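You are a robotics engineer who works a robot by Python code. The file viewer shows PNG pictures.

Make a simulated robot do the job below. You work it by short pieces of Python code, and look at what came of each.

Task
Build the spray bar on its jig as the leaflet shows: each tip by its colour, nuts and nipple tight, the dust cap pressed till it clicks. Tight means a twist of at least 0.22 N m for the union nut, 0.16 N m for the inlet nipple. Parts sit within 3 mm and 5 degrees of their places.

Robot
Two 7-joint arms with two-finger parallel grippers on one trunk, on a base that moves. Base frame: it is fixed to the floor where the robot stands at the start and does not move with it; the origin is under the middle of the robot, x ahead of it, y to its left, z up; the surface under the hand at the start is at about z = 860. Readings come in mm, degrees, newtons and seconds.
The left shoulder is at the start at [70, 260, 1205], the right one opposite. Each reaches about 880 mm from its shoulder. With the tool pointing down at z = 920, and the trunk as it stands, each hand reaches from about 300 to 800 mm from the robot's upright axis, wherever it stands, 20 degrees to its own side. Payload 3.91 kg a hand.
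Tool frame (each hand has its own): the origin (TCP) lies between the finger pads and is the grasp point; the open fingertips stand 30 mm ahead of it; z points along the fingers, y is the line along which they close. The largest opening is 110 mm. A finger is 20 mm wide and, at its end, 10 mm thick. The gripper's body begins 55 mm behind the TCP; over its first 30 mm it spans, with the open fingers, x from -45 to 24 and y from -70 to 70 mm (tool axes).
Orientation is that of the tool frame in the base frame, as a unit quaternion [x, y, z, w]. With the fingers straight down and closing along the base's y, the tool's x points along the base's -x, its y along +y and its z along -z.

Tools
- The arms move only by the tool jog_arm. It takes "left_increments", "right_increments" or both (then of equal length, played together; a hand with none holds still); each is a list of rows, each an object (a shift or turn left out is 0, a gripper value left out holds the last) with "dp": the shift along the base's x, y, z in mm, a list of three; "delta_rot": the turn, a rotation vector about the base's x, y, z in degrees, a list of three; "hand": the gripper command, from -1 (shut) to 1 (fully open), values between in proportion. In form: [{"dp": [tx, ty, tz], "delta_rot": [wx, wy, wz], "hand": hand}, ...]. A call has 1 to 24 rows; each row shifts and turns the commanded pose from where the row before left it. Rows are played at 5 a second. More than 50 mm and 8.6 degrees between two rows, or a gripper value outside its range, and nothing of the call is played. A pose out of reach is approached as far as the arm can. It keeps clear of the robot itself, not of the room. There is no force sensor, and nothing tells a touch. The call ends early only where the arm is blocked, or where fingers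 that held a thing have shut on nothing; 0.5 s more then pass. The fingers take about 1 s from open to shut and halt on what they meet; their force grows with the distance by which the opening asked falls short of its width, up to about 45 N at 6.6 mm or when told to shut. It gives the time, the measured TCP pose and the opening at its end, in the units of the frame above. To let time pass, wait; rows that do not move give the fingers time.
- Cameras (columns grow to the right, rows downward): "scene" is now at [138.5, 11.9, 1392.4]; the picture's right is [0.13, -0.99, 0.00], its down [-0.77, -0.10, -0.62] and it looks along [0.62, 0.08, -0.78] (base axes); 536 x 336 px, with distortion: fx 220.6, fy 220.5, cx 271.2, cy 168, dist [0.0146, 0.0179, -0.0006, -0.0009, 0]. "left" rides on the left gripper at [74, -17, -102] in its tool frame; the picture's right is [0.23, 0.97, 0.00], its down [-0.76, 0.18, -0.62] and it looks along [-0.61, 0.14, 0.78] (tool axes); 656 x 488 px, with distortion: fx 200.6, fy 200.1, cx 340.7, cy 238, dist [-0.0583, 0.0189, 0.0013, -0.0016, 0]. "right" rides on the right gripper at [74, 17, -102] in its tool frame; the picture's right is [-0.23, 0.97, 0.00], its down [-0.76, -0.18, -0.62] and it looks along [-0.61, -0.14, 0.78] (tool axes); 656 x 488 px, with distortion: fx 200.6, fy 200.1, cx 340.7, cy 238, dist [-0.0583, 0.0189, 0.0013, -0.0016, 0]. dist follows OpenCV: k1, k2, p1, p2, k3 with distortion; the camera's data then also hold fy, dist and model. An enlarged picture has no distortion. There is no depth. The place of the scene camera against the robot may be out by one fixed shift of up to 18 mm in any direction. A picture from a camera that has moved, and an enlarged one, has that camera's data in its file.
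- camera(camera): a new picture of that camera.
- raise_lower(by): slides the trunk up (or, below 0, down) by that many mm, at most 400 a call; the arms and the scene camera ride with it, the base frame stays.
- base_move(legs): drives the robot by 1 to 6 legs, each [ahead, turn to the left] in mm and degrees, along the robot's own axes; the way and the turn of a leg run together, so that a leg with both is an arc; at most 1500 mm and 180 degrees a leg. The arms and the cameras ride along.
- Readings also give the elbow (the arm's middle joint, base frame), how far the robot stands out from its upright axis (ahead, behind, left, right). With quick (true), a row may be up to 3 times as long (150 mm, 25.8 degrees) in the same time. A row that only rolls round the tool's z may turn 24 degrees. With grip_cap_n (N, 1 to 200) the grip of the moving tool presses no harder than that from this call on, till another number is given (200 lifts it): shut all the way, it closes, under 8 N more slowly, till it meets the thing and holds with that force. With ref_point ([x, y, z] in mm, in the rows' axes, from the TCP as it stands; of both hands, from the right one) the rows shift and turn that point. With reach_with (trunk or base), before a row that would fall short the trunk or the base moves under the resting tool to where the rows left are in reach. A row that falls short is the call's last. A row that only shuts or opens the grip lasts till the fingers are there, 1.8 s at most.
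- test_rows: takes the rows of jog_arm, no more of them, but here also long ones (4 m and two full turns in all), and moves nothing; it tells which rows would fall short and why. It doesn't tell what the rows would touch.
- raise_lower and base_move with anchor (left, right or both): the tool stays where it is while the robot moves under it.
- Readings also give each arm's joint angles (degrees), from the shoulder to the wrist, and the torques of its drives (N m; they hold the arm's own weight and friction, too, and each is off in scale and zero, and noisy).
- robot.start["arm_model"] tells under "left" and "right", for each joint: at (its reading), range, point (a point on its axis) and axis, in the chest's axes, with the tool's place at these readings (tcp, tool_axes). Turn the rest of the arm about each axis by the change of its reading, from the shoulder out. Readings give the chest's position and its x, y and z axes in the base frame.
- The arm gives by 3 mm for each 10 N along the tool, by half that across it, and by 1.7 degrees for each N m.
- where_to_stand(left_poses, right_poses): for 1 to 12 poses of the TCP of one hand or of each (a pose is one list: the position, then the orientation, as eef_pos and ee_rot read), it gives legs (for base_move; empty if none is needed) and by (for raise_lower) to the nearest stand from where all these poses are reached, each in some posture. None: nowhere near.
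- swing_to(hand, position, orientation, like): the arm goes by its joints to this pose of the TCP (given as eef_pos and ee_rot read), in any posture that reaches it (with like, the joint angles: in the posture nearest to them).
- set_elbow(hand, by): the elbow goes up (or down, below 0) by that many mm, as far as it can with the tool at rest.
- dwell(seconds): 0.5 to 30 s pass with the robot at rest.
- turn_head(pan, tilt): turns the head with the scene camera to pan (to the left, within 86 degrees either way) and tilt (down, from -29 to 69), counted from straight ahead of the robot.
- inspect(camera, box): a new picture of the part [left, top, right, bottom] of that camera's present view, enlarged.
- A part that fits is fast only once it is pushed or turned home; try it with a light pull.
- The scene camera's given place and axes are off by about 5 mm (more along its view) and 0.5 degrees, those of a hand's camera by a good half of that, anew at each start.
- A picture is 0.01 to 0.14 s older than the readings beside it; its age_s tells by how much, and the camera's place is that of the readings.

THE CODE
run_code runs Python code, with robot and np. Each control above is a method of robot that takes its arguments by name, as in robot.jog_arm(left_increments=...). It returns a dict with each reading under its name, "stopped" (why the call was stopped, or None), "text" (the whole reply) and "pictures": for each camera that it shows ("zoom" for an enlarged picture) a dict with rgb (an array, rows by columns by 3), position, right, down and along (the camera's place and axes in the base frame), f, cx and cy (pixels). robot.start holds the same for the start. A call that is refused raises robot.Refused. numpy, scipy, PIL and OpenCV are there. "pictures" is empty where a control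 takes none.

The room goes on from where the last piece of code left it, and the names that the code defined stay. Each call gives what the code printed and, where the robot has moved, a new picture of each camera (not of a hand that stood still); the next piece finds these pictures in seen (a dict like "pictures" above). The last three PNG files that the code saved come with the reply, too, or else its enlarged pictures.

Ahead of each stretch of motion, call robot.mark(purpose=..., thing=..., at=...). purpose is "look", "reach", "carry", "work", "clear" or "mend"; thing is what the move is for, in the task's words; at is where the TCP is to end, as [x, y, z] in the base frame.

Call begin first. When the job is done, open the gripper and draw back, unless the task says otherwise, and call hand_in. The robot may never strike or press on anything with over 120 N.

Request:
begin()

```text
The code runs in /workdir/runs/start0.
t: 0.0
left_eef_pos: [550.8, 288.7, 1165.6]
left_ee_rot: [0.0, 1.0, 0.0, 0.0]
left_opening: 109.6
left_joint angles: [131.3, 28.4, -120.6, 87.7, -83.7, 35.8, 141.5]
left_joint torques: [19.53, -3.98, 6.88, -4.45, 0.02, -0.07, 0.04]
left_elbow: [338.5, 415.8, 1419.3]
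right_eef_pos: [360.9, -138.8, 1216.2]
right_ee_rot: [0.0, 1.0, 0.0, 0.0]
right_opening: 110.1
right_joint angles: [134.1, 23.9, -85.6, 124.0, -83.6, 45.7, -165.7]
right_joint torques: [15.28, -0.83, 5.54, -5.26, 0.0, -0.02, -0.05]
right_elbow: [326.4, -386.1, 1453.5]
trunk travel left (down, up): [-715.0, 225.0]
robot x, y, heading: [-1.9, 4.0, -0.1]
stands out: [604.0, 284.0, 499.0, 447.0]
chest position: [-0.4, -0.2, 1204.3]
chest axes: [[1.0, 0.0, -0.0002], [0.0, 1.0, 0.0], [0.0002, 0.0, 1.0]]
head pan, tilt: [7.6, 51.4]
at 0 s; pictures: scene, right, left
```

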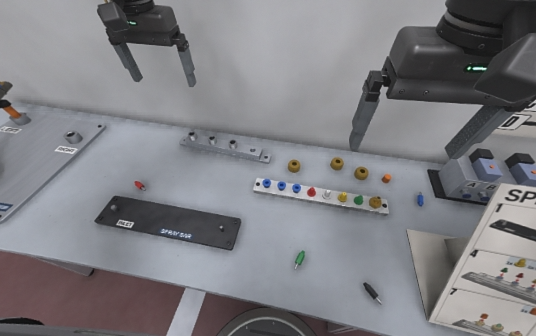

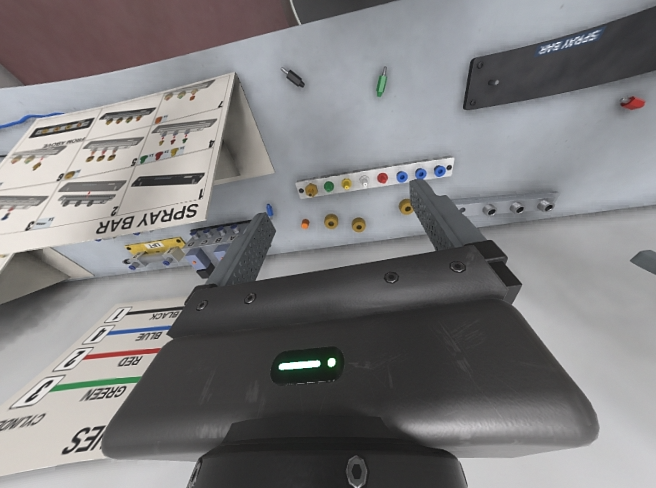

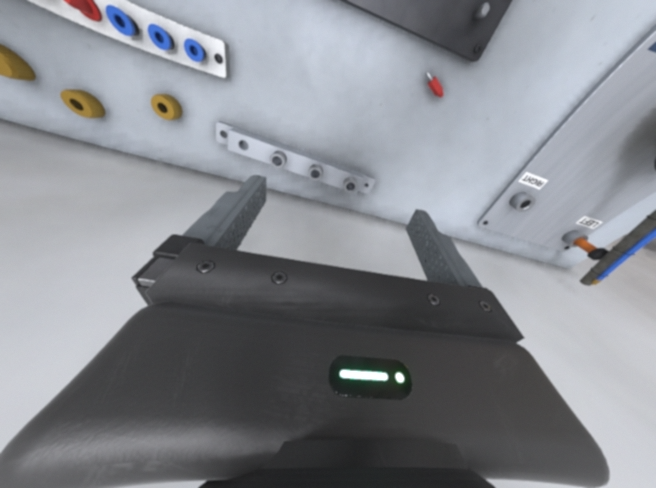

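```python
print(robot.start.keys())
for k,v in robot.start['pictures'].items():
    print(k,{a:b for a,b in v.items() if a!='rgb'})
print(robot.start['arm_model'])
r=robot.inspect(camera='right',box=[0,60,260,260])
print(r['text'])
print({a:b for a,b in r['pictures']['zoom'].items() if a!='rgb'}, r['pictures']['zoom']['rgb'].shape)
from PIL import Image
Image.fromarray(r['pictures']['zoom']['rgb'][::-1,::-1]).save('a.png')
```

```text
dict_keys(['stopped', 'text', 't', 'left_eef_pos', 'left_ee_rot', 'left_opening', 'left_joint angles', 'left_joint torques', 'left_elbow', 'right_eef_pos', 'right_ee_rot', 'right_opening', 'right_joint angles', 'right_joint torques', 'right_elbow', 'trunk travel left (down, up)', 'robot x, y, heading', 'stands out', 'chest position', 'chest axes', 'head pan, tilt', 'pictures', 'arm_model'])
scene {'position': array([ 138.5,   11.9, 1392.4]), 'right': array([ 0.132 , -0.9912,  0.    ]), 'down': array([-0.7747, -0.1032, -0.6238]), 'along': array([ 0.6184,  0.0823, -0.7816]), 'f': 220.6, 'cx': 271.2, 'cy': 168.0, 'fy': 220.5, 'dist': array([ 0.0146,  0.0179, -0.0006, -0.0009,  0.    ]), 'model': 'radial', 'age_s': 0.042}
right {'position': array([ 287.6, -122. , 1317.3]), 'right': array([2.274e-01, 9.738e-01, 6.000e-04]), 'down': array([ 0.7611, -0.178 ,  0.6237]), 'along': array([ 0.6075, -0.1413, -0.7817]), 'f': 200.6, 'cx': 340.7, 'cy': 238.0, 'fy': 200.1, 'dist': array([-0.0583,  0.0189,  0.0013, -0.0016,  0.    ]), 'model': 'radial', 'age_s': 0.033}
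left {'position': array([ 478.2,  271.5, 1268.3]), 'right': array([-0.2258,  0.9742, -0.    ]), 'down': array([0.7614, 0.1765, 0.6238]), 'along': array([ 0.6077,  0.1408, -0.7815]), 'f': 200.6, 'cx': 340.7, 'cy': 238.0, 'fy': 200.1, 'dist': array([-0.0583,  0.0189,  0.0013, -0.0016,  0.    ]), 'model': 'radial', 'age_s': 0.043}
{'left': {'at': [131.32, 28.35, -120.61, 87.75, -83.65, 35.8, 141.55], 'range': [[-66.0, 170.0], [-23.0, 147.0], [-147.0, 147.0], [2.0, 144.0], [-84.0, 84.0], [-115.0, 115.0], [-172.0, 172.0]], 'point': [[69.8, 187.7, 0.1], [69.8, 260.1, 0.1], [144.8, 314.0, 66.1], [339.8, 416.3, 216.5], [514.7, 260.6, 213.9], [550.2, 288.8, 151.0], [550.2, 288.8, 96.0]], 'axis': [[0.0, -1.0, 0.0], [-0.6604, 0.0, 0.7509], [-0.6608, -0.4749, -0.5812], [0.3868, 0.4482, -0.8059], [-0.635, -0.5043, -0.5852], [-0.6218, 0.7832, -0.0001], [-0.0002, 0.0, 1.0]], 'slides': [False, False, False, False, False, False, False], 'tcp': [550.3, 288.8, -39.0], 'tool_axes': [[-1.0, 0.0001, -0.0002], [0.0001, 1.0, 0.0], [0.0002, 0.0, -1.0]]}, 'right': {'at': [134.13, 23.95, -85.63, 123.98, -83.65, 45.71, -165.66], 'range': [[-66.0, 170.0], [-23.0, 147.0], [-147.0, 147.0], [2.0, 144.0], [-84.0, 84.0], [-115.0, 115.0], [-172.0, 172.0]], 'point': [[69.8, -187.8, 0.1], [69.8, -260.2, 0.1], [144.2, -306.3, 72.3], [325.3, -385.5, 251.4], [306.9, -152.2, 255.8], [360.7, -138.4, 201.6], [360.7, -138.4, 146.6]], 'axis': [[0.0, -1.0, 0.0], [0.6964, 0.0, -0.7176], [0.6558, -0.4059, 0.6365], [-0.7166, -0.0696, 0.694], [0.6765, 0.1727, 0.7159], [-0.248, 0.9688, 0.0006], [0.0, 0.0006, -1.0]], 'slides': [False, False, False, False, False, False, False], 'tcp': [360.7, -138.3, 11.6], 'tool_axes': [[-1.0, -0.0003, 0.0], [-0.0003, 1.0, 0.0006], [0.0, 0.0006, -1.0]]}}
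2.34 times; it has an f, cx and cy of its own
{'position': array([ 287.6, -122. , 1317.3]), 'right': array([2.274e-01, 9.738e-01, 6.000e-04]), 'down': array([ 0.7611, -0.178 ,  0.6237]), 'along': array([ 0.6075, -0.1413, -0.7817]), 'f': 468.9, 'cx': 821.8, 'cy': 435.8, 'age_s': 0.033} (489, 656, 3)
at 0 s; pictures: a.png
```

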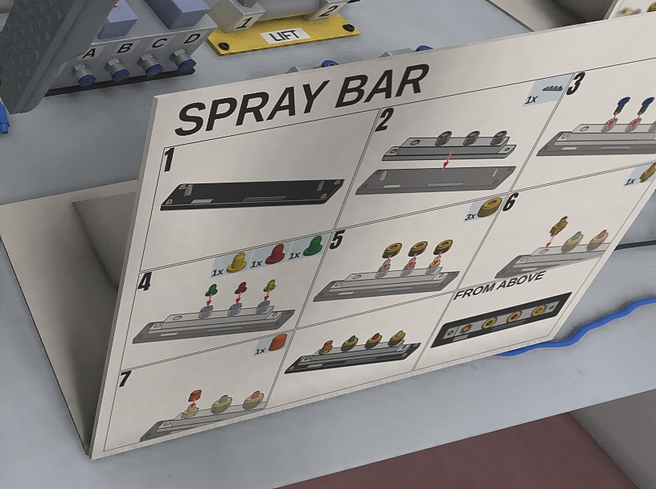

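```python
robot.mark(purpose='look',thing='leaflet',at=[360.9,-138.8,1216.2])
r=robot.turn_head(pan=-55,tilt=40)
print(r['text'])
```

```text
t: 1.7
left_eef_pos: [550.8, 288.7, 1165.6]
left_ee_rot: [0.0, 1.0, 0.0, 0.0]
left_opening: 109.6
left_joint angles: [131.3, 28.4, -120.6, 87.7, -83.6, 35.8, 141.5]
left_joint torques: [19.32, -4.07, 6.99, -4.55, 0.03, -0.1, 0.13]
left_elbow: [338.5, 415.8, 1419.3]
right_eef_pos: [360.9, -138.8, 1216.2]
right_ee_rot: [0.0, 1.0, 0.0, 0.0]
right_opening: 110.1
right_joint angles: [134.1, 23.9, -85.6, 124.0, -83.6, 45.7, -165.7]
right_joint torques: [15.54, -0.95, 5.26, -5.49, 0.05, -0.1, -0.06]
right_elbow: [326.4, -386.1, 1453.5]
trunk travel left (down, up): [-715.0, 225.0]
robot x, y, heading: [-1.9, 4.0, -0.1]
stands out: [604.0, 284.0, 499.0, 447.0]
chest position: [-0.4, -0.3, 1204.3]
chest axes: [[1.0, 0.0, -0.0002], [0.0, 1.0, 0.0], [0.0002, 0.0, 1.0]]
head pan, tilt: [-54.9, 40.0]
at 2 s; pictures: scene
```

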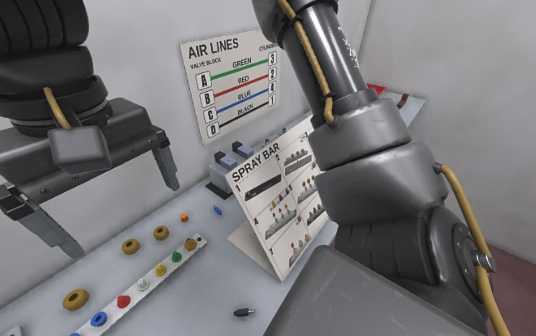

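```python
def zoom(cam,box,name=None,flip=False):
    r=robot.inspect(camera=cam,box=[int(b) for b in box])
    p=r['pictures']['zoom']
    if name:
        Image.fromarray(p['rgb'][::-1,::-1] if flip else p['rgb']).save(name)
    return p
zoom('right',[110,130,220,212],'a.png',True)
zoom('right',[0,130,110,212],'b.png',True)
zoom('right',[0,165,130,250],'c.png',True)
```

```text
at 2 s; pictures: a.png, b.png, c.png
```

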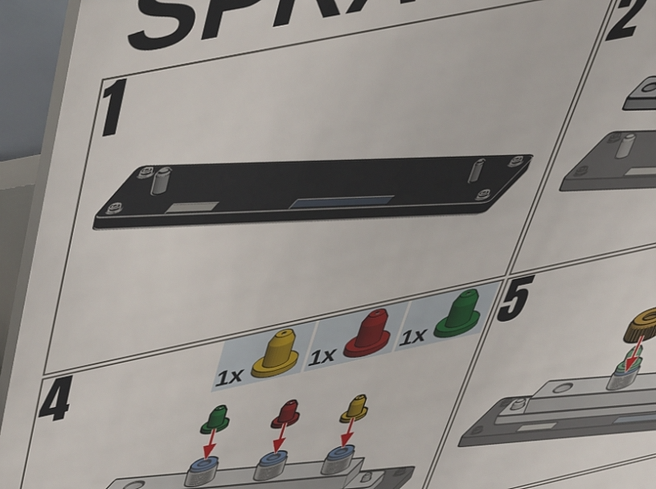

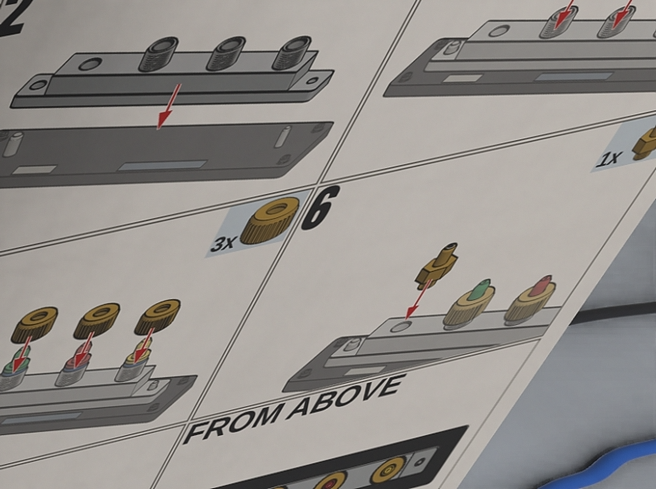

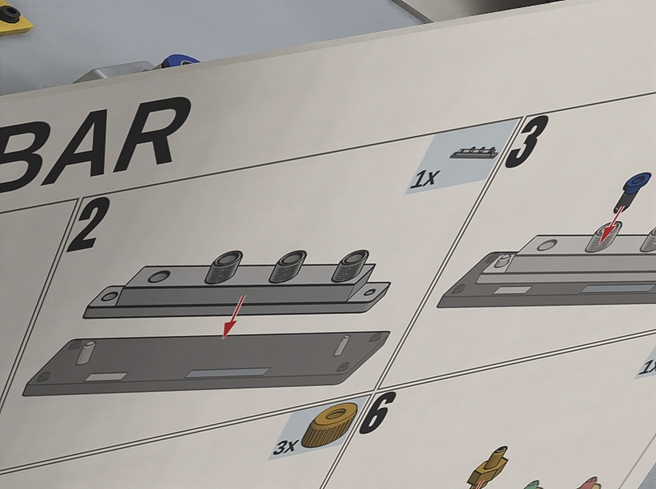

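```python
zoom('right',[130,70,240,152],'a.png',True)
zoom('right',[20,90,130,172],'b.png',True)
zoom('right',[80,90,190,172],'c.png',True)
```

```text
at 2 s; pictures: a.png, b.png, c.png
```

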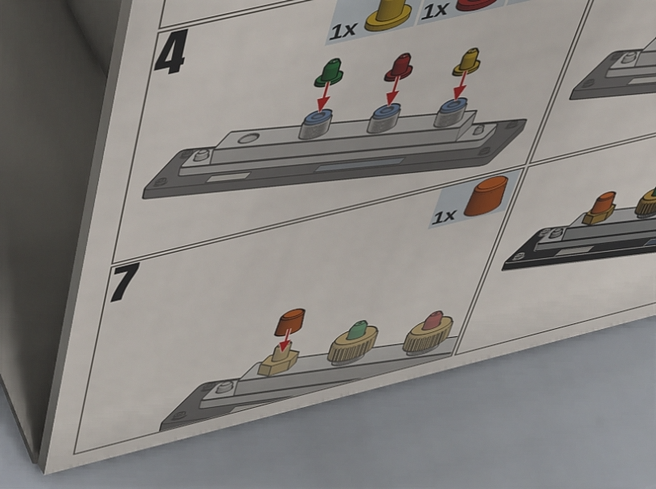

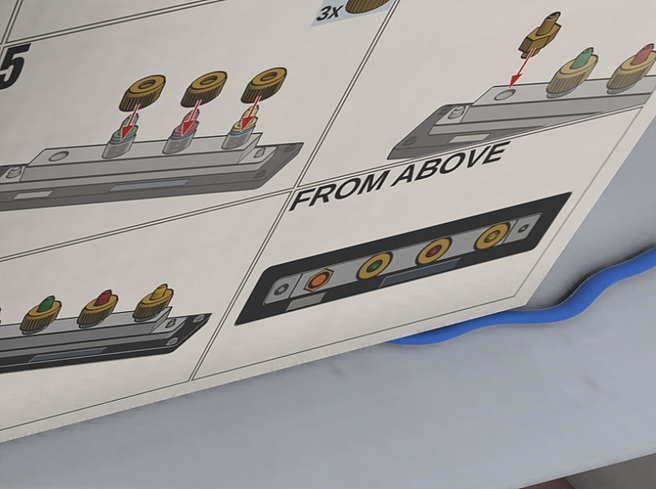

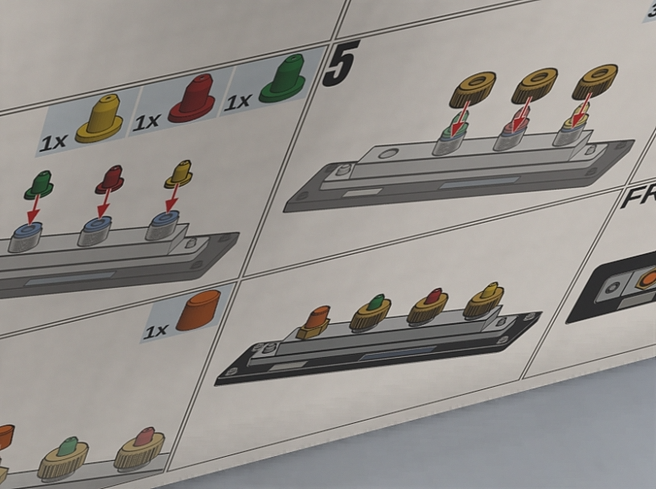

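```python
zoom('scene',[250,115,340,185],'a.png')
robot.mark(purpose='look',thing='parts and jig',at=[360.9,-138.8,1216.2])
r=robot.turn_head(pan=15,tilt=55)
print(r['head pan, tilt'])
S0=robot.camera(camera='scene')['pictures']['scene']
print({a:b for a,b in S0.items() if a!='rgb'})
```

```text
[15.0, 54.9]
{'position': array([ 131.9,   22. , 1387. ]), 'right': array([ 0.2592, -0.9658,  0.    ]), 'down': array([-0.7904, -0.2121, -0.5747]), 'along': array([ 0.5551,  0.149 , -0.8184]), 'f': 220.6, 'cx': 271.2, 'cy': 168.0, 'fy': 220.5, 'dist': array([ 0.0146,  0.0179, -0.0006, -0.0009,  0.    ]), 'model': 'radial', 'age_s': 0.024}
at 4 s; pictures: scene, a.png
```

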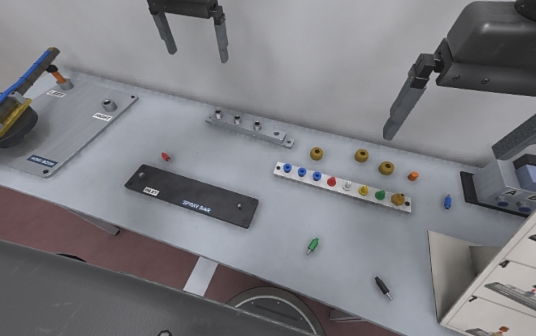

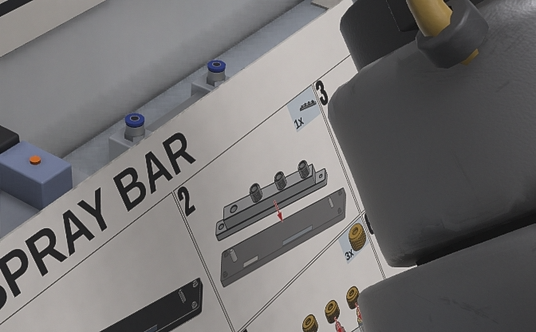

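```python
Zbar=zoom('scene',[200,98,300,160],'a.png')
Zjig=zoom('scene',[118,150,266,242],'b.png')
Zrack=zoom('scene',[268,130,428,230],'c.png')
for z in (Zbar,Zjig,Zrack): print(z['f'],z['cx'],z['cy'],z['rgb'].shape)
```

```text
1182.6 381.0 374.5 (332, 536, 3)
796.3 550.2 64.8 (332, 536, 3)
732.1 15.5 126.0 (332, 536, 3)
at 4 s; pictures: a.png, b.png, c.png
```

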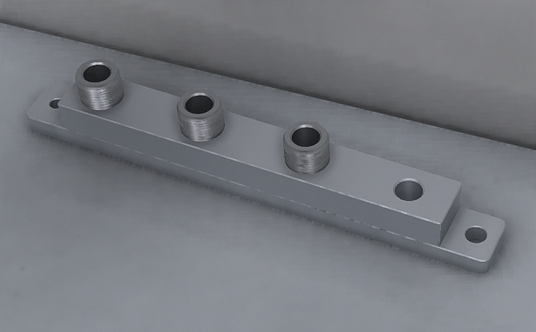

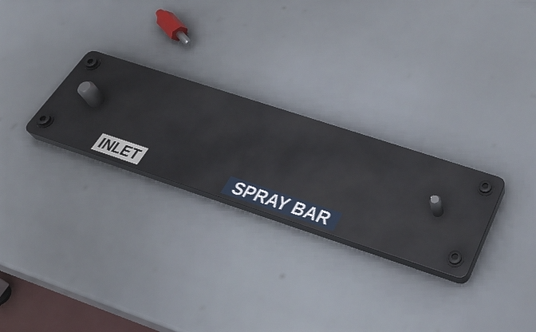

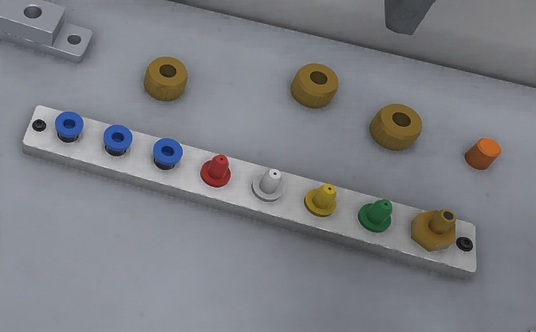

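```python
Lbar=zoom('left',[205,95,385,229],'a.png',True)
Rrack=zoom('right',[290,130,460,256],'b.png',True)
Rjig=zoom('right',[456,0,656,149],'c.png',True)
for z in (Lbar,Rrack,Rjig): print(z['f'],z['cx'],z['cy'],z['rgb'].shape)
```

```text
697.6 493.3 520.2 (489, 656, 3)
750.1 192.8 420.1 (489, 656, 3)
616.4 -351.6 771.3 (489, 656, 3)
at 4 s; pictures: a.png, b.png, c.png
```

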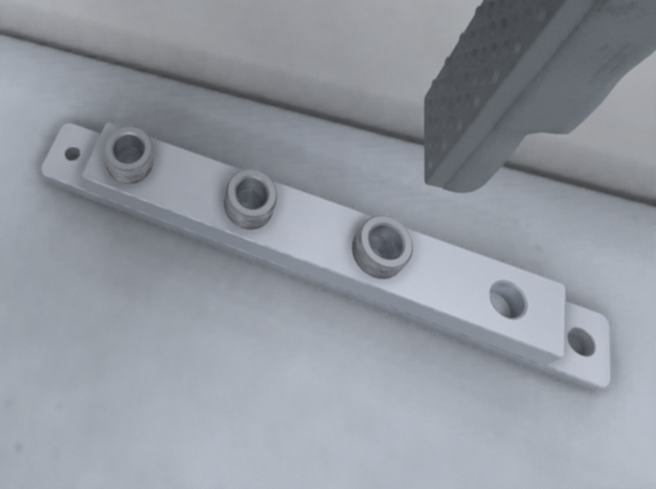

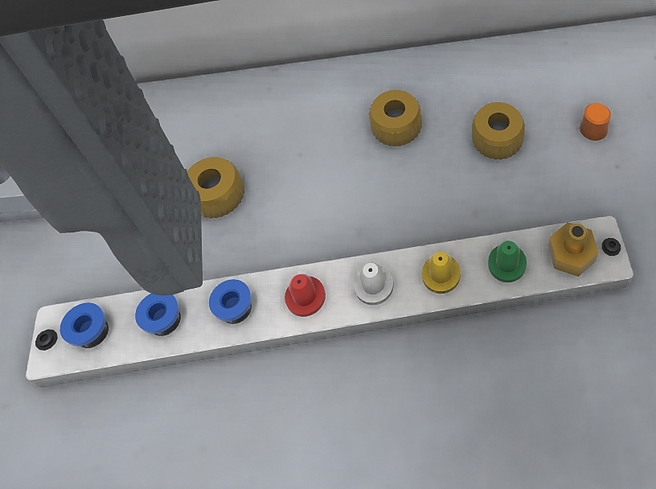

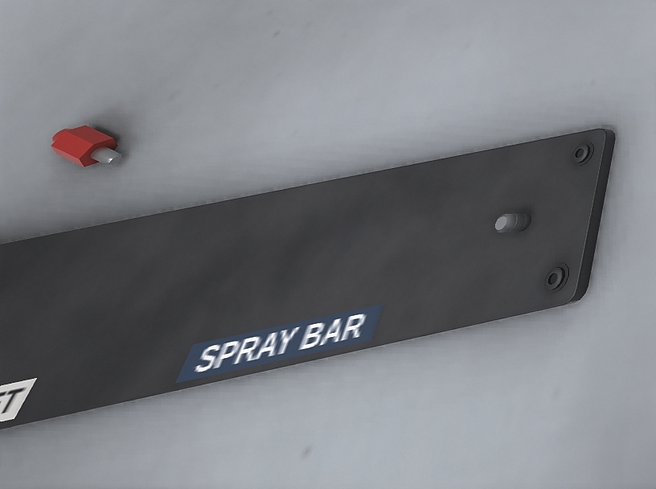

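```python
import cv2
from scipy.spatial.transform import Rotation as Rot
from scipy.optimize import least_squares
np.set_printoptions(precision=2,suppress=True,linewidth=160)
def ray(p,uv,flip=False):
    u,v=uv
    H,W=p['rgb'].shape[:2]
    if flip: u,v=W-1-u,H-1-v
    if 'dist' in p:
        K=np.array([[p['f'],0,p['cx']],[0,p['fy'],p['cy']],[0,0,1]])
        x,y=cv2.undistortPoints(np.array([[[u,v]]],float),K,p['dist'])[0,0]
    else:
        x,y=(u-p['cx'])/p['f'],(v-p['cy'])/p['f']
    d=p['along']+x*p['right']+y*p['down']
    return np.array(p['position'],float),d/np.linalg.norm(d)
def tri(rays):
    A=np.zeros((3,3));b=np.zeros(3)
    for o,d in rays:
        M=np.eye(3)-np.outer(d,d);A+=M;b+=M@o
    X=np.linalg.solve(A,b)
    return X,[np.linalg.norm(np.cross(X-o,d)) for o,d in rays]
def onz(r,z):
    o,d=r;return o+d*(z-o[2])/d[2]
sb=dict(B3=(96,72),B2=(200,104),B1=(306,136),inl=(408,189),eb=(476,235),es=(55,103))
lb=dict(B3=(128,148),B2=(251,191),B1=(386,240),inl=(508,300),eb=(581,342),es=(72,153))
for k in sb: print(k,*tri([ray(Zbar,sb[k]),ray(Lbar,lb[k],True)]))
sr=dict(S1=(69,123),S2=(117,136),S3=(168,151),red=(222,158),white=(275,173),yel=(329,188),grn=(386,203),nip=(448,215),scl=(39,125),scr=(465,243),n1=(168,70),n2=(318,77),n3=(401,118),cap=(489,147))
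rr=dict(S1=(82,323),S2=(156,312),S3=(230,300),red=(300,282),white=(371,270),yel=(440,259),grn=(508,247),nip=(577,232),scl=(45,340),scr=(611,246),n1=(209,178),n2=(395,108),n3=(498,121),cap=(597,113))
for k in sr: print(k,*tri([ray(Zrack,sr[k]),ray(Rrack,rr[k],True)]))
sj=dict(ps=(435,199),j1=(486,186),j2=(455,258))
rj=dict(ps=(502,224),j1=(580,154),j2=(553,279))
for k in sj: print(k,*tri([ray(Zjig,sj[k]),ray(Rjig,rj[k],True)]))
print(onz(ray(Zjig,(85,87)),880))
Lrack=zoom('left',[40,0,240,149],'a.png',True)
Ljig=zoom('left',[400,0,530,97],'b.png',True)
```

```text
B3 [627.02 328.2  911.49] [np.float64(3.876682756642243), np.float64(3.876682756641991)]
B2 [618.83 259.54 910.07] [np.float64(3.8572203846742443), np.float64(3.8572203846740947)]
B1 [608.07 190.82 912.18] [np.float64(4.223456328988066), np.float64(4.223456328987909)]
inl [598.07 127.71 896.26] [np.float64(4.30535349710117), np.float64(4.305353497101144)]
eb [592.72  85.31 875.37] [np.float64(4.439933141504079), np.float64(4.439933141504159)]
es [632.7  366.21 873.04] [np.float64(4.208591129122969), np.float64(4.208591129122914)]
S1 [506.2   72.34 854.11] [np.float64(2.5478068615981666), np.float64(2.547806861598245)]
S2 [503.68  28.22 853.19] [np.float64(3.0097001343629644), np.float64(3.009700134363002)]
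S3 [501.34 -17.37 851.42] [np.float64(2.5775931437241333), np.float64(2.577593143724232)]
red [499.84 -62.66 859.81] [np.float64(3.188190540478813), np.float64(3.188190540478787)]
white [ 498.55 -107.91  857.03] [np.float64(3.01022552128462), np.float64(3.010225521284509)]
yel [ 496.36 -152.93  855.66] [np.float64(3.0826908107360564), np.float64(3.0826908107361173)]
grn [ 493.89 -198.5   856.11] [np.float64(2.871460374517758), np.float64(2.8714603745176923)]
nip [ 491.04 -244.31  862.45] [np.float64(3.1518682651396386), np.float64(3.1518682651397096)]
scl [506.18  99.54 841.17] [np.float64(2.4564808488094516), np.float64(2.4564808488093672)]
scr [ 489.98 -273.06  829.27] [np.float64(3.113691349003224), np.float64(3.113691349003229)]
n1 [602.13  -4.23 840.6 ] [np.float64(1.880149095082514), np.float64(1.8801490950824902)]
n2 [ 641.67 -147.67  828.6 ] [np.float64(1.972343703308439), np.float64(1.9723437033085027)]
n3 [ 609.74 -224.03  830.21] [np.float64(2.2703804454151224), np.float64(2.270380445415209)]
cap [ 604.8  -305.85  820.93] [np.float64(2.076055006181551), np.float64(2.076055006181654)]
ps [349.61 164.76 860.27] [np.float64(4.035947657654204), np.float64(4.03594765765399)]
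j1 [377.55 136.57 842.49] [np.float64(3.541968112377446), np.float64(3.5419681123773747)]
j2 [318.43 140.96 841.23] [np.float64(3.4478591145330015), np.float64(3.447859114533051)]
[363.79 451.77 880.  ]
at 4 s; pictures: a.png, b.png
```

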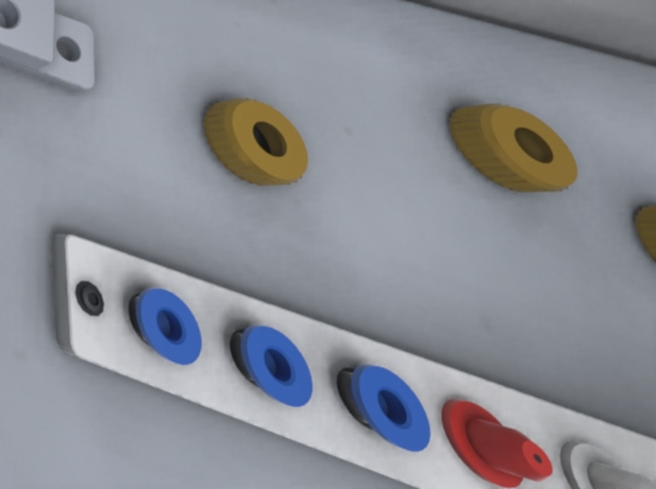

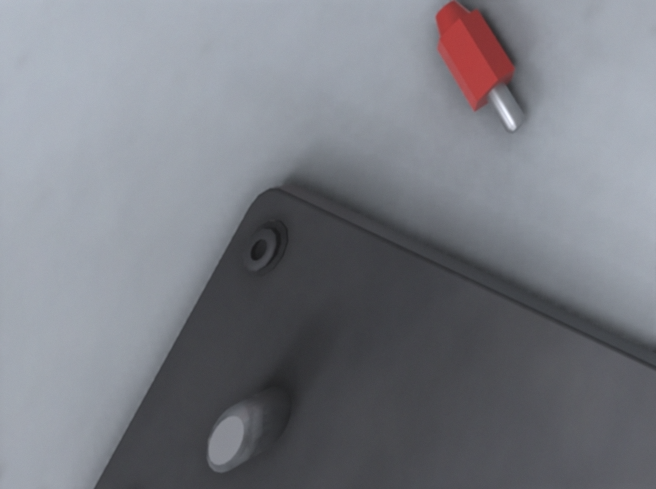

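```python
OBS=[]
def add(cam,p,d,flip=False,sig=1.2):
    H,W=p['rgb'].shape[:2]
    for k,uv in d.items():
        u,v=uv
        if flip: u,v=W-1-u,H-1-v
        if 'dist' in p:
            K=np.array([[p['f'],0,p['cx']],[0,p['fy'],p['cy']],[0,0,1]])
            x,y=cv2.undistortPoints(np.array([[[u,v]]],float),K,p['dist'])[0,0]
        else: x,y=(u-p['cx'])/p['f'],(v-p['cy'])/p['f']
        OBS.append(dict(cam=cam,pos=np.array(p['position'],float),R=np.array([p['right'],p['down'],p['along']]).T,name=k,xy=np.array([x,y]),sig=sig/p['f']))
add('scene',Zbar,sb);add('left',Lbar,lb,True);add('scene',Zrack,sr);add('right',Rrack,rr,True)
add('scene',Zjig,dict(sj,pb=(85,87),j3=(90,62),j4=(44,120)));add('right',Rjig,rj,True)
add('left',Lrack,dict(S1=(169,325),S2=(277,365),S3=(392,408),red=(538,459),scl=(91,298),n1=(269,138),n2=(533,144)),True)
add('left',Ljig,dict(pb=(226,440),j3=(259,250)),True)
SAME=[['B1','B2','B3'],['eb','es'],['S1','S2','S3'],['red','white','yel','grn'],['scl','scr'],['n1','n2','n3'],['j1','j2','j3','j4'],['pb','ps']]
CAL=dict(scene=np.zeros(6),left=np.zeros(6),right=np.zeros(6));SH=np.zeros(3)
PT={}
def campose(cam,pos,R,cal=None,sh=None):
    c=(CAL if cal is None else cal)[cam]
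    P=pos+R@c[:3]+((SH if sh is None else sh) if cam=='scene' else 0)
    return P,R@Rot.from_rotvec(np.radians(c[3:])).as_matrix()
EXTRA=[]
def bundle(verbose=True):
    global CAL,SH,PT
    names=sorted({o['name'] for o in OBS})
    X0=[]
    for n in names:
        if n in PT: X0.append(PT[n]);continue
        o=[o for o in OBS if o['name']==n][0]
        d=o['R']@np.r_[o['xy'],1];X0.append(onz((o['pos'],d),880))
    x0=np.r_[CAL['scene'],CAL['left'],CAL['right'],SH,np.ravel(X0)]
    def un(x): return dict(scene=x[:6],left=x[6:12],right=x[12:18]),x[18:21],dict(zip(names,x[21:].reshape(-1,3)))
    def res(x):
        cal,sh,pt=un(x);r=[]
        Rc={c:Rot.from_rotvec(np.radians(cal[c][3:])).as_matrix() for c in cal}
        for o in OBS:
            c=o['cam']
            P=o['pos']+o['R']@cal[c][:3]+(sh if c=='scene' else 0);R=o['R']@Rc[c]
            q=R.T@(pt[o['name']]-P)
            s=np.hypot(o['sig'],0.3/abs(q[2]))
            r+=list((q[:2]/q[2]-o['xy'])/s)
        r+=list(cal['scene']/[3,3,5,.35,.35,.35])+list(cal['left']/[1.8,1.8,2.5,.2,.2,.2])+list(cal['right']/[1.8,1.8,2.5,.2,.2,.2])+list(sh/9)
        for g in SAME:
            g=[k for k in g if k in pt]
            for k in g[1:]: r.append((pt[k][2]-pt[g[0]][2])/0.2)
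        for e in EXTRA: r+=list(np.atleast_1d(e(pt,cal)))
        return np.array(r)
    s=least_squares(res,x0,loss='soft_l1',f_scale=2)
    CAL,SH,PT=un(s.x)
    C=np.sqrt(np.diag(np.linalg.pinv(s.jac.T@s.jac)))
    if verbose:
        print('cost',s.cost,len(s.fun),CAL,SH)
        for i,n in enumerate(names): print(n,PT[n],C[21+3*i:24+3*i])
    return s
s=bundle()
```

```text
cost 7.1137007498899765 152 {'scene': array([ 0.97,  0.07, -0.87,  0.05,  0.01, -0.29]), 'left': array([-0.43, -0.45,  2.72, -0.03,  0.09, -0.07]), 'right': array([ 0.55,  0.22, -2.97,  0.04, -0.01,  0.18])} [  0.2  -10.15   1.97]
B1 [615.44 186.51 903.31] [2.88 1.86 4.07]
B2 [625.   256.53 903.29] [2.97 2.13 4.07]
B3 [633.84 326.76 903.33] [3.08 2.54 4.07]
S1 [488.87  59.69 885.97] [2.22 1.72 4.02]
S2 [485.95  17.77 885.99] [2.23 1.8  4.03]
S3 [483.12 -24.82 885.96] [2.24 1.93 4.03]
cap [ 569.16 -287.92  872.66] [5.98 5.   8.57]
eb [600.07  78.53 865.85] [2.83 1.8  4.37]
es [638.59 364.81 865.86] [3.19 2.89 4.37]
grn [ 473.64 -193.22  895.01] [2.39 2.78 4.07]
inl [605.47 121.89 886.97] [2.83 1.77 4.2 ]
j1 [369.5  122.18 869.52] [2.05 1.88 4.25]
j2 [313.18 125.8  869.52] [2.04 1.9  4.25]
j3 [390.4  460.68 869.52] [2.2  3.41 4.24]
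j4 [333.78 462.81 869.52] [2.44 3.74 4.25]
n1 [576.63 -12.65 877.07] [2.69 1.91 4.25]
n2 [ 604.77 -145.05  877.07] [2.96 2.58 4.26]
n3 [ 576.53 -214.92  877.07] [2.99 3.03 4.26]
nip [ 469.8  -234.86  903.1 ] [3.4  3.52 6.26]
pb [360.78 437.15 886.06] [2.18 3.18 4.13]
ps [342.99 149.03 886.07] [2.02 1.95 4.13]
red [480.75 -67.37 895.  ] [2.25 2.06 4.06]
scl [490.27  85.74 872.2 ] [2.24 1.74 4.19]
scr [ 469.01 -261.5   872.2 ] [2.45 3.35 4.2 ]
white [ 478.41 -109.41  895.  ] [2.36 2.27 4.06]
yel [ 475.69 -150.96  895.  ] [2.37 2.51 4.06]
at 4 s; pictures: none, as the robot has not moved
```

```python
R1=zoom('right',[285,160,395,242],'a.png',True)
R2=zoom('right',[355,135,465,217],'b.png',True)
Z1=zoom('scene',[345,150,435,215],'c.png')
for z in (R1,R2,Z1): print(z['f'])
```

```text
1174.3
1138.3
1126.8
at 4 s; pictures: a.png, b.png, c.png
```

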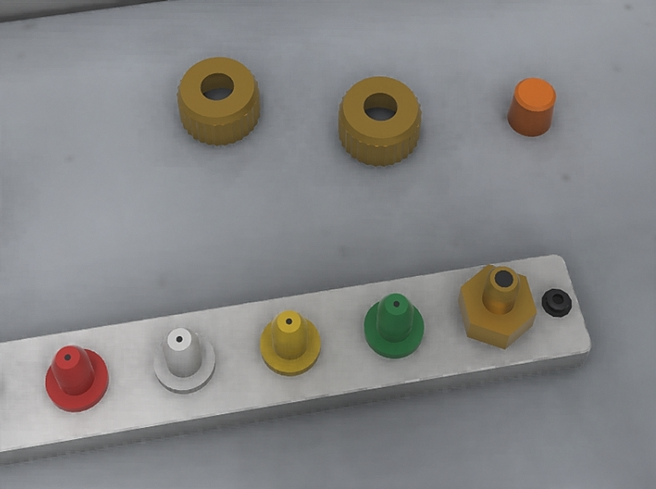

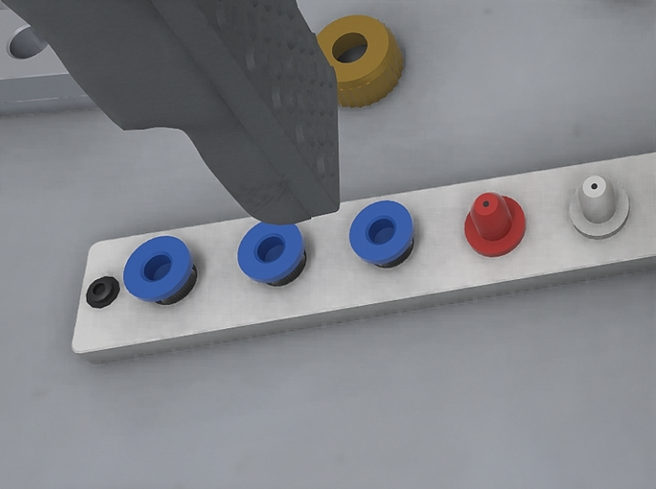

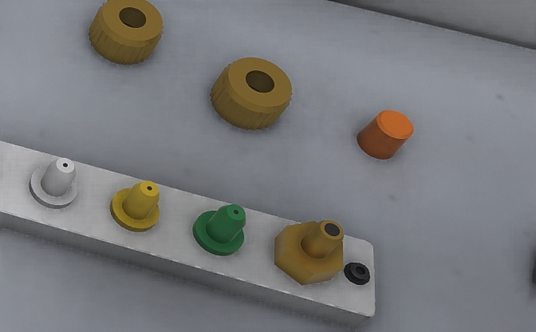

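```python
Z2=zoom('scene',[268,140,358,196],'a.png')
Z3=zoom('scene',[120,158,175,195],'b.png')
Z4=zoom('scene',[215,190,270,228],'c.png')
for z in (Z2,Z3,Z4): print(z['f'])
```

```text
1307.0
1984.8
1925.9
at 4 s; pictures: a.png, b.png, c.png
```

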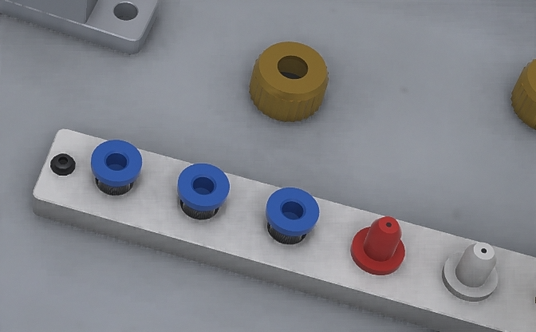

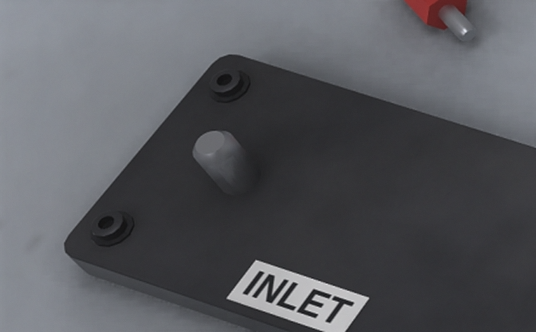

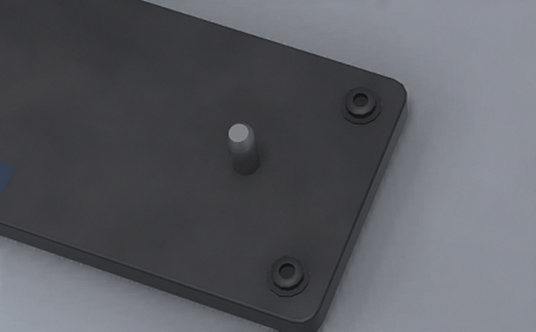

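```python
def cray(cam,p,uv,flip=False):
    o,d=ray(p,uv,flip)
    R=np.array([p['right'],p['down'],p['along']]).T
    P,R2=campose(cam,o,R)
    return P,R2@(R.T@d)
print('wall',onz(cray('scene',Zbar,(0,20)),855),onz(cray('scene',Zbar,(535,148)),855),onz(cray('scene',Zrack,(535,87)),855))
print('edge',onz(cray('scene',S0,(0,187)),855),onz(cray('scene',S0,(200,256)),855),onz(cray('scene',S0,(420,333)),855))
def Q(yaw): return (Rot.from_euler('z',yaw,degrees=True)*Rot.from_quat([0,1,0,0])).as_quat()
T=dict(bar=(620,221,895),jig=(352,293,905),inl=(358,394,930),B1=(354,328,935),B3=(345,187,935),S1=(489,60,905),S3=(483,-25,905),red=(481,-67,905),yel=(476,-151,905),grn=(474,-193,905),nip=(470,-235,905),n1=(577,-13,890),n2=(605,-145,890),n3=(577,-215,890),cap=(569,-288,890))
for k,v in T.items():
    o=[]
    for h in ('left','right'):
        r=robot.where_to_stand(**{h+'_poses':[list(map(float,v))+list(Q(0))]})
        o.append(r['text'].replace('\n',' '))
    print(k,o)
r=robot.where_to_stand(left_poses=[list(map(float,T[k]))+list(Q(0)) for k in ('bar','inl','B3','S1','nip','n2','n3','cap')]);print(r['text'])
r=robot.where_to_stand(right_poses=[list(map(float,T[k]))+list(Q(0)) for k in ('bar','inl','B3','S1','nip','n2','n3','cap')]);print(r['text'])
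```

```text
wall [716.85 444.71 855.  ] [691.96  59.82 855.  ] [ 666.05 -346.05  855.  ]
edge [245.4  782.21 855.  ] [212.55 200.83 855.  ] [ 198.66 -267.35  855.  ]
bar ['legs: [] by: -100.0', 'legs: [[0.0, 45.0], [212.1, 0.0], [0.0, -45.0]] by: 0.0']
jig ['legs: [] by: 100.0', 'legs: [[0.0, -90.0], [-150.0, 0.0], [0.0, 90.0]] by: 0.0']
inl ['legs: [] by: 0.0', 'legs: [[0.0, -90.0], [-150.0, 0.0], [0.0, 105.0]] by: 0.0']
B1 ['legs: [] by: 0.0', 'legs: [[0.0, -90.0], [-75.0, 0.0], [0.0, 105.0]] by: 0.0']
B3 ['legs: [] by: -200.0', 'legs: [[0.0, -90.0], [-75.0, 0.0], [0.0, 90.0]] by: 0.0']
S1 ['legs: [] by: 100.0', 'legs: [] by: 0.0']
S3 ['legs: [] by: 100.0', 'legs: [] by: 0.0']
red ['legs: [[0.0, -15.0]] by: 0.0', 'legs: [] by: 0.0']
yel ['legs: [[0.0, -15.0]] by: 0.0', 'legs: [] by: -100.0']
grn ['legs: [[0.0, -15.0]] by: 0.0', 'legs: [] by: 0.0']
nip ['legs: [[0.0, -90.0], [75.0, 0.0], [0.0, 75.0]] by: 0.0', 'legs: [] by: 0.0']
n1 ['legs: [[75.0, 0.0]] by: 0.0', 'legs: [[75.0, 0.0]] by: 0.0']
n2 ['legs: [[75.0, 0.0], [0.0, -15.0]] by: -100.0', 'legs: [] by: -100.0']
n3 ['legs: [[0.0, -90.0], [75.0, 0.0], [0.0, 60.0]] by: 100.0', 'legs: [] by: 0.0']
cap ['legs: [[0.0, -60.0]] by: 0.0', 'legs: [] by: 0.0']
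legs: [[0.0, 45.0], [-106.1, 0.0], [0.0, -105.0]]
by: 100.0
legs: [[0.0, -90.0], [-75.0, 0.0], [0.0, 120.0]]
by: 0.0
at 4 s; pictures: scene
```

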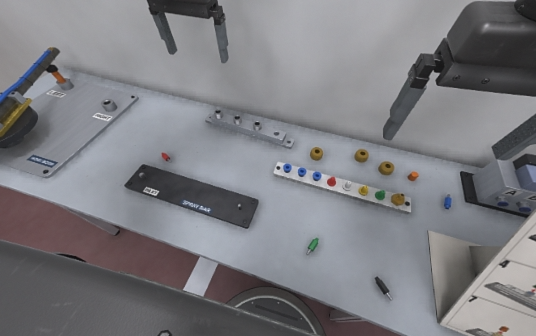

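```python
AM=robot.start['arm_model']
def rodr(a,t):
    K=np.array([[0,-a[2],a[1]],[a[2],0,-a[0]],[-a[1],a[0],0]])
    return np.eye(3)+np.sin(t)*K+(1-np.cos(t))*K@K
MM={h:dict(at=np.array(AM[h]['at']),rng=np.array(AM[h]['range']),pt=np.array(AM[h]['point']),ax=np.array(AM[h]['axis'])/np.linalg.norm(AM[h]['axis'],axis=1)[:,None],tcp=np.array(AM[h]['tcp']),R=np.array(AM[h]['tool_axes']).T) for h in AM}
def fk(h,q):
    m=MM[h];R=np.eye(3);t=np.zeros(3);P=[];A=[]
    for i in range(7):
        p=R@m['pt'][i]+t;a=R@m['ax'][i];P.append(p);A.append(a)
        Ri=rodr(a,np.radians(q[i]-m['at'][i]))
        R=Ri@R;t=Ri@(t-p)+p
    return R@m['tcp']+t,R@m['R'],np.array(P),np.array(A)
def ik(h,pos,q0,it=60,center=True):
    # position + tool z down; joints 1..6, pushes away from limits
    m=MM[h];q=np.array(q0,float);lo,hi=m['rng'].T
    for k in range(it):
        p,R,P,A=fk(h,q)
        z=R[:,2];er=np.cross(z,[0,0,-1])
        e=np.r_[(pos-p)/300,er[:2]]
        J=np.r_[np.cross(A,p-P).T/300,A.T[:2]][:,:6]
        Ji=J.T@np.linalg.inv(J@J.T+1e-3*np.eye(5))
        dq=Ji@e
        if center and k<it-8:
            g=(np.exp(-np.clip(q-lo,-10,999)/12)-np.exp(-np.clip(hi-q,-10,999)/12))[:6]
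            dq+=(np.eye(6)-Ji@J)@g*0.25
        dq=np.degrees(dq);n=np.abs(dq).max()
        if n>15:dq*=15/n
        q[:6]+=dq
    p,R,P,A=fk(h,q)
    return q,np.linalg.norm(p-pos),np.minimum(q-lo,hi-q)[:6].min(),P[3]
def tochest(p,st):
    x,y,hd,dz=st
    return Rot.from_euler('z',-hd,degrees=True).apply(np.array(p,float)-[x,y,1204.3+dz])
for h in ('left','right'):
  for k,v in T.items():
    q,e,mg,el=ik(h,tochest(v,(0,0,0,0)),MM[h]['at'])
    print(h,k,q[:6].round(0),round(e,1),round(mg,1),el.round(0))
```

```text
left bar [ 100.   17. -124.   73.  -63.   18.] 0.0 21.0 [436. 348.  46.]
left jig [ 107.   44. -126.  140.  -65.  -10.] 0.0 3.6 [353. 503.  70.]
left inl [ 116.   64. -128.  135.  -72.   -2.] 0.0 8.9 [249. 588.  66.]
left B1 [ 114.   51. -127.  141.  -67.   -4.] 0.0 3.2 [312. 539.  90.]
left B3 [ 112.   21. -124.  142.  -58.   -5.] 0.0 1.9 [411. 374. 122.]
left S1 [ 104.    5. -120.  100.  -59.    9.] 0.0 24.6 [441. 264.  79.]
left S3 [ 103.   -7. -118.   90.  -61.   13.] 0.0 15.7 [435. 185.  70.]
left red [ 102.  -13. -117.   82.  -62.   15.] 0.0 9.7 [427. 146.  62.]
left yel [  99.  -27. -116.   62.  -67.   21.] 0.0 -3.8 [393.  64.  39.]
left grn [  99.  -36. -123.   50.  -64.   30.] 0.0 -13.0 [359.  16.  31.]
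left nip [ 101.  -46. -141.   40.  -49.   47.] 0.0 -23.2 [318. -26.  24.]
left n1 [  98.  -10. -122.   63.  -63.   21.] 0.0 12.6 [436. 166.  34.]
left n2 [  90.  -38. -172.   23.  -20.   66.] 0.0 -24.8 [366.  24. -31.]
left n3 [  77.  -44. -186.    1.   -9.   79.] 20.1 -38.8 [331.   0. -93.]
left cap [  82.  -51. -167.    6.  -31.   73.] 74.3 -27.5 [299. -36. -62.]
right bar [  82.  -44. -170.    4.  -28.   74.] 63.7 -22.9 [330.   8. -69.]
right jig [ 106.  -54. -129.   48.  -53.   40.] 0.0 -31.0 [270.  60.  38.]
right inl [  84.  -66. -183.   10.   -4.   77.] 27.9 -43.3 [220.  86. -46.]
right B1 [ 113.  -61. -143.   41.  -31.   57.] 0.0 -37.5 [236.  78.  44.]
right B3 [ 105.  -31. -106.   83.  -68.   16.] 0.0 -8.2 [370. -39.  72.]
right S1 [ 102.  -12. -117.   82.  -62.   16.] 0.0 10.5 [ 428. -151.   62.]
right S3 [ 104.   -0. -119.   97.  -60.   10.] 0.0 22.7 [ 440. -231.   77.]
right red [ 105.    6. -120.  103.  -59.    8.] 0.0 24.7 [ 441. -271.   80.]
right yel [ 105.   18. -122.  111.  -60.    5.] 0.0 23.8 [ 429. -352.   81.]
right grn [ 105.   24. -122.  113.  -61.    3.] 0.0 22.9 [ 417. -392.   78.]
right nip [ 106.   31. -123.  115.  -62.    2.] 0.0 21.8 [ 400. -432.   75.]
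right n1 [  99.   -6. -121.   68.  -62.   20.] 0.0 16.7 [ 441. -192.   40.]
right n2 [  99.   10. -123.   74.  -62.   17.] 0.0 21.9 [ 445. -298.   45.]
right n3 [ 101.   21. -123.   86.  -62.   12.] 0.0 22.0 [ 429. -372.   52.]
right cap [ 101.   30. -123.   89.  -63.   10.] 0.0 21.0 [ 406. -430.   50.]
at 4 s; pictures: none, as the robot has not moved
```

```python
import time
from scipy.optimize import minimize
def best(h,pos,q0=None):
    m=MM[h];lo,hi=m['rng'].T
    q=ik(h,pos,[105,10,-120,100,-60,10,0] if q0 is None else q0,it=25)[0]
    w=np.array([1,1,1,1,1,1.])
    def eq(x):
        p,R,_,_=fk(h,np.r_[x[:6]*57.3,0]);return np.r_[(p-pos)/300,R[:2,2]]
    def iq(x): return np.r_[x[:6]-lo[:6]/57.3-x[6],hi[:6]/57.3-x[:6]-x[6]]
    s=minimize(lambda x:-x[6],np.r_[q[:6]/57.3,-0.5],constraints=[dict(type='eq',fun=eq),dict(type='ineq',fun=iq)],method='SLSQP',options=dict(maxiter=40))
    return (s.x[6]*57.3 if np.abs(eq(s.x)).max()<3e-3 else -99),s.x[:6]*57.3
t0=time.time()
for h,sts in (('left',[(0,0,0,0),(0,0,-15,0),(0,0,-30,0),(0,0,-30,100),(0,0,-45,0),(0,0,-60,0)]),('right',[(0,0,0,0),(0,0,15,0),(0,0,30,0),(0,0,45,0),(0,0,60,0),(0,150,15,0),(0,250,0,0),(0,300,0,0)])):
  for st in sts:
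    print(h,st,' '.join('%s:%d'%(k,best(h,tochest(T[k],st))[0]) for k in ('bar','inl','B1','B3','S1','grn','nip','n1','n2','n3','cap')))
print(time.time()-t0)
```

```text
left (0, 0, 0, 0) bar:22 inl:9 B1:3 B3:2 S1:25 grn:-12 nip:-22 n1:13 n2:-24 n3:-99 cap:-99
left (0, 0, -15, 0) bar:20 inl:1 B1:-8 B3:-10 S1:24 grn:11 nip:3 n1:24 n2:12 n3:-1 cap:-33
left (0, 0, -30, 0) bar:15 inl:0 B1:-9 B3:-21 S1:12 grn:25 nip:22 n1:22 n2:23 n3:22 cap:12
left (0, 0, -30, 100) bar:25 inl:7 B1:0 B3:-9 S1:22 grn:25 nip:22 n1:25 n2:25 n3:24 cap:7
left (0, 0, -45, 0) bar:28 inl:-33 B1:-31 B3:-30 S1:0 grn:23 nip:24 n1:18 n2:21 n3:22 cap:22
left (0, 0, -60, 0) bar:26 inl:-37 B1:-26 B3:-29 S1:-4 grn:15 nip:21 n1:7 n2:17 n3:20 cap:21
right (0, 0, 0, 0) bar:-99 inl:-99 B1:-37 B3:-6 S1:12 grn:23 nip:22 n1:17 n2:23 n3:23 cap:22
right (0, 0, 15, 0) bar:-18 inl:-31 B1:-16 B3:8 S1:25 grn:15 nip:14 n1:23 n2:22 n3:21 cap:19
right (0, 0, 30, 0) bar:20 inl:-8 B1:6 B3:21 S1:23 grn:3 nip:3 n1:22 n2:18 n3:15 cap:10
right (0, 0, 45, 0) bar:22 inl:15 B1:22 B3:13 S1:11 grn:-1 nip:0 n1:17 n2:7 n3:19 cap:22
right (0, 0, 60, 0) bar:19 inl:24 B1:25 B3:0 S1:0 grn:-1 nip:1 n1:12 n2:19 n3:18 cap:23
right (0, 150, 15, 0) bar:22 inl:1 B1:9 B3:14 S1:23 grn:13 nip:10 n1:22 n2:19 n3:17 cap:15
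right (0, 250, 0, 0) bar:14 inl:0 B1:8 B3:13 S1:23 grn:18 nip:17 n1:22 n2:20 n3:19 cap:18
right (0, 300, 0, 0) bar:21 inl:7 B1:15 B3:7 S1:22 grn:17 nip:16 n1:21 n2:19 n3:19 cap:17
3.0401997566223145
at 4 s; pictures: none, as the robot has not moved
```

```python
for st in [(0,0,hd,dz) for hd in (38,42,46) for dz in (60,120,180)]+[(-50,0,46,60),(-50,0,46,120)]:
    print(st,' '.join('%s:%d'%(k,best('right',tochest(T[k],st))[0]) for k in ('bar','inl','B1','B3','S1','yel','grn','nip','n1','n2','n3','cap')),'| up',' '.join('%s:%d'%(k,best('right',tochest(np.add(T[k],[0,0,80]),st))[0]) for k in ('inl','B3','yel','grn','nip')))
R0=robot.start['pictures']['right'];Sst=robot.start['pictures']['scene']
print('leaflet top-left',tri([cray('right',R0,(207,221)),cray('scene',Sst,(502,183))]))
print('leaflet bottom-left',tri([cray('right',R0,(236,71)),cray('scene',Sst,(429,322))]))
print('foot',tri([cray('right',R0,(274,175)),cray('scene',Sst,(407,229))]))
st=(0,0,42,120)
for k in T:
    mg,q=best('right',tochest(T[k],st))
    p,R,P,A=fk('right',np.r_[q,0])
    Rz=Rot.from_euler('z',42,degrees=True)
    xw=Rz.apply(R[:,0])
    print(k,round(mg),q.round(0),'yaw at j7=0:',round(np.degrees(np.arctan2(-xw[1],-xw[0]))),'elbow',Rz.apply(P[3]).round(0))
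```

```text
(0, 0, 38, 60) bar:23 inl:5 B1:14 B3:24 S1:23 yel:5 grn:5 nip:5 n1:23 n2:21 n3:19 cap:29 | up inl:6 B3:19 yel:-2 grn:-4 nip:0
(0, 0, 38, 120) bar:25 inl:3 B1:14 B3:24 S1:24 yel:13 grn:13 nip:13 n1:26 n2:27 n3:29 cap:32 | up inl:5 B3:23 yel:2 grn:2 nip:3
(0, 0, 38, 180) bar:26 inl:0 B1:13 B3:24 S1:27 yel:22 grn:22 nip:22 n1:30 n2:34 n3:37 cap:42 | up inl:4 B3:25 yel:10 grn:10 nip:11
(0, 0, 42, 60) bar:23 inl:11 B1:19 B3:20 S1:19 yel:3 grn:3 nip:5 n1:22 n2:20 n3:25 cap:28 | up inl:11 B3:15 yel:-5 grn:-2 nip:0
(0, 0, 42, 120) bar:25 inl:10 B1:18 B3:24 S1:24 yel:11 grn:11 nip:12 n1:26 n2:28 n3:31 cap:34 | up inl:11 B3:19 yel:0 grn:-99 nip:-99
(0, 0, 42, 180) bar:27 inl:8 B1:18 B3:24 S1:27 yel:21 grn:21 nip:21 n1:31 n2:35 n3:40 cap:42 | up inl:10 B3:24 yel:8 grn:8 nip:10
(0, 0, 46, 60) bar:24 inl:16 B1:23 B3:16 S1:15 yel:1 grn:-99 nip:-99 n1:21 n2:18 n3:24 cap:27 | up inl:16 B3:11 yel:-4 grn:-3 nip:-1
(0, 0, 46, 120) bar:26 inl:15 B1:22 B3:22 S1:23 yel:10 grn:10 nip:12 n1:27 n2:29 n3:31 cap:33 | up inl:16 B3:15 yel:-1 grn:1 nip:3
(0, 0, 46, 180) bar:28 inl:14 B1:22 B3:23 S1:27 yel:19 grn:19 nip:21 n1:32 n2:38 n3:39 cap:41 | up inl:15 B3:20 yel:7 grn:7 nip:9
(-50, 0, 46, 60) bar:23 inl:18 B1:25 B3:20 S1:21 yel:10 grn:11 nip:13 n1:22 n2:19 n3:34 cap:36 | up inl:19 B3:16 yel:4 grn:5 nip:6
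(-50, 0, 46, 120) bar:25 inl:18 B1:25 B3:24 S1:25 yel:18 grn:18 nip:20 n1:27 n2:29 n3:32 cap:43 | up inl:19 B3:19 yel:8 grn:9 nip:11
leaflet top-left (array([ 381.09, -317.8 , 1112.45]), [np.float64(1.5031211614938116), np.float64(1.502450202703119)])
leaflet bottom-left (array([ 222.43, -301.04,  858.34]), [np.float64(2.026587080964586), np.float64(2.026120438272321)])
foot (array([ 431.09, -329.02,  825.5 ]), [np.float64(1.1448654040745851), np.float64(1.1399026463289075)])
bar 26 [  85.   19. -121.   65.  -58.    9.] yaw at j7=0: -179 elbow [563.  23. -47.]
jig 22 [  86.   -1. -118.   90.  -62.   -4.] yaw at j7=0: -137 elbow [481. 132. -42.]
inl 10 [  81.  -13. -106.   57.  -74.    0.] yaw at j7=0: -157 elbow [415. 176. -62.]
B1 19 [  88.   -4. -115.   84.  -65.    1.] yaw at j7=0: -139 elbow [466. 146. -25.]
B3 24 [  92.    7. -123.  117.  -60.  -12.] yaw at j7=0: -122 elbow [521.  92.  -3.]
S1 24 [  87.   40. -123.  118.  -60.  -18.] yaw at j7=0: -154 elbow [ 602. -108.  -34.]
S3 17 [  78.   55. -113.  127.  -67.  -25.] yaw at j7=0: -160 elbow [ 595. -211.  -62.]
red 14 [  70.   63. -104.  130.  -70.  -27.] yaw at j7=0: -166 elbow [ 578. -266.  -74.]
yel 11 [  77.   77. -120.  133.  -58.  -29.] yaw at j7=0: 179 elbow [ 545. -348.  -39.]
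grn 12 [  75.   86. -120.  132.  -55.  -29.] yaw at j7=0: 169 elbow [ 514. -393.  -29.]
nip 13 [  75.   94. -122.  131.  -51.  -28.] yaw at j7=0: 159 elbow [ 478. -430.  -16.]
n1 27 [  84.   55. -120.  108.  -57.  -13.] yaw at j7=0: -178 elbow [ 599. -207.  -39.]
n2 29 [  82.   75. -118.  107.  -55.  -12.] yaw at j7=0: 161 elbow [ 557. -330.  -33.]
n3 31 [  77.   86. -116.  112.  -53.  -14.] yaw at j7=0: 153 elbow [ 515. -391.  -26.]
cap 35 [  69.   95. -112.  109.  -48.  -11.] yaw at j7=0: 142 elbow [ 475. -433.  -10.]
at 4 s; pictures: none, as the robot has not moved
```

```python
def proj(cam,p,X,cal=True):
    R=np.array([p['right'],p['down'],p['along']]).T;P=np.array(p['position'],float)
    if cal: P,R=campose(cam,P,R)
    q=(np.atleast_2d(X)-P)@R
    if 'dist' in p:
        K=np.array([[p['f'],0,p['cx']],[0,p['fy'],p['cy']],[0,0,1]])
        return cv2.projectPoints(q.astype(float),np.zeros(3),np.zeros(3),K,p['dist'])[0][:,0]
    return q[:,:2]/q[:,2:]*p['f']+[p['cx'],p['cy']]
im=Image.fromarray(Sst['rgb']).crop((80,0,220,95)).resize((1120,760),Image.BICUBIC)
from PIL import ImageDraw
d=ImageDraw.Draw(im)
L=np.array([550.8,288.7,1165.6])
for z in (55,85,115):
    pts=[L+[dx,dy,z] for dx,dy in ((-24,-70),(-24,70),(45,70),(45,-70),(-24,-70))]
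    uv=(proj('scene',Sst,np.array(pts))+.5-[80,0])*8
    d.line([tuple(u) for u in uv],fill=(255,0,0))
for s_ in (-1,1):
    pts=[L+[dx,s_*dy,-30] for dx,dy in ((-10,55),(10,55),(10,65),(-10,65),(-10,55))]
    uv=(proj('scene',Sst,np.array(pts))+.5-[80,0])*8
    d.line([tuple(u) for u in uv],fill=(0,255,0))
im.save('a.png')
Zg=zoom('scene',[370,0,536,150],'b.png')
Rf=zoom('right',[190,150,530,330],'c.png')
```

```text
at 4 s; pictures: a.png, b.png, c.png
```

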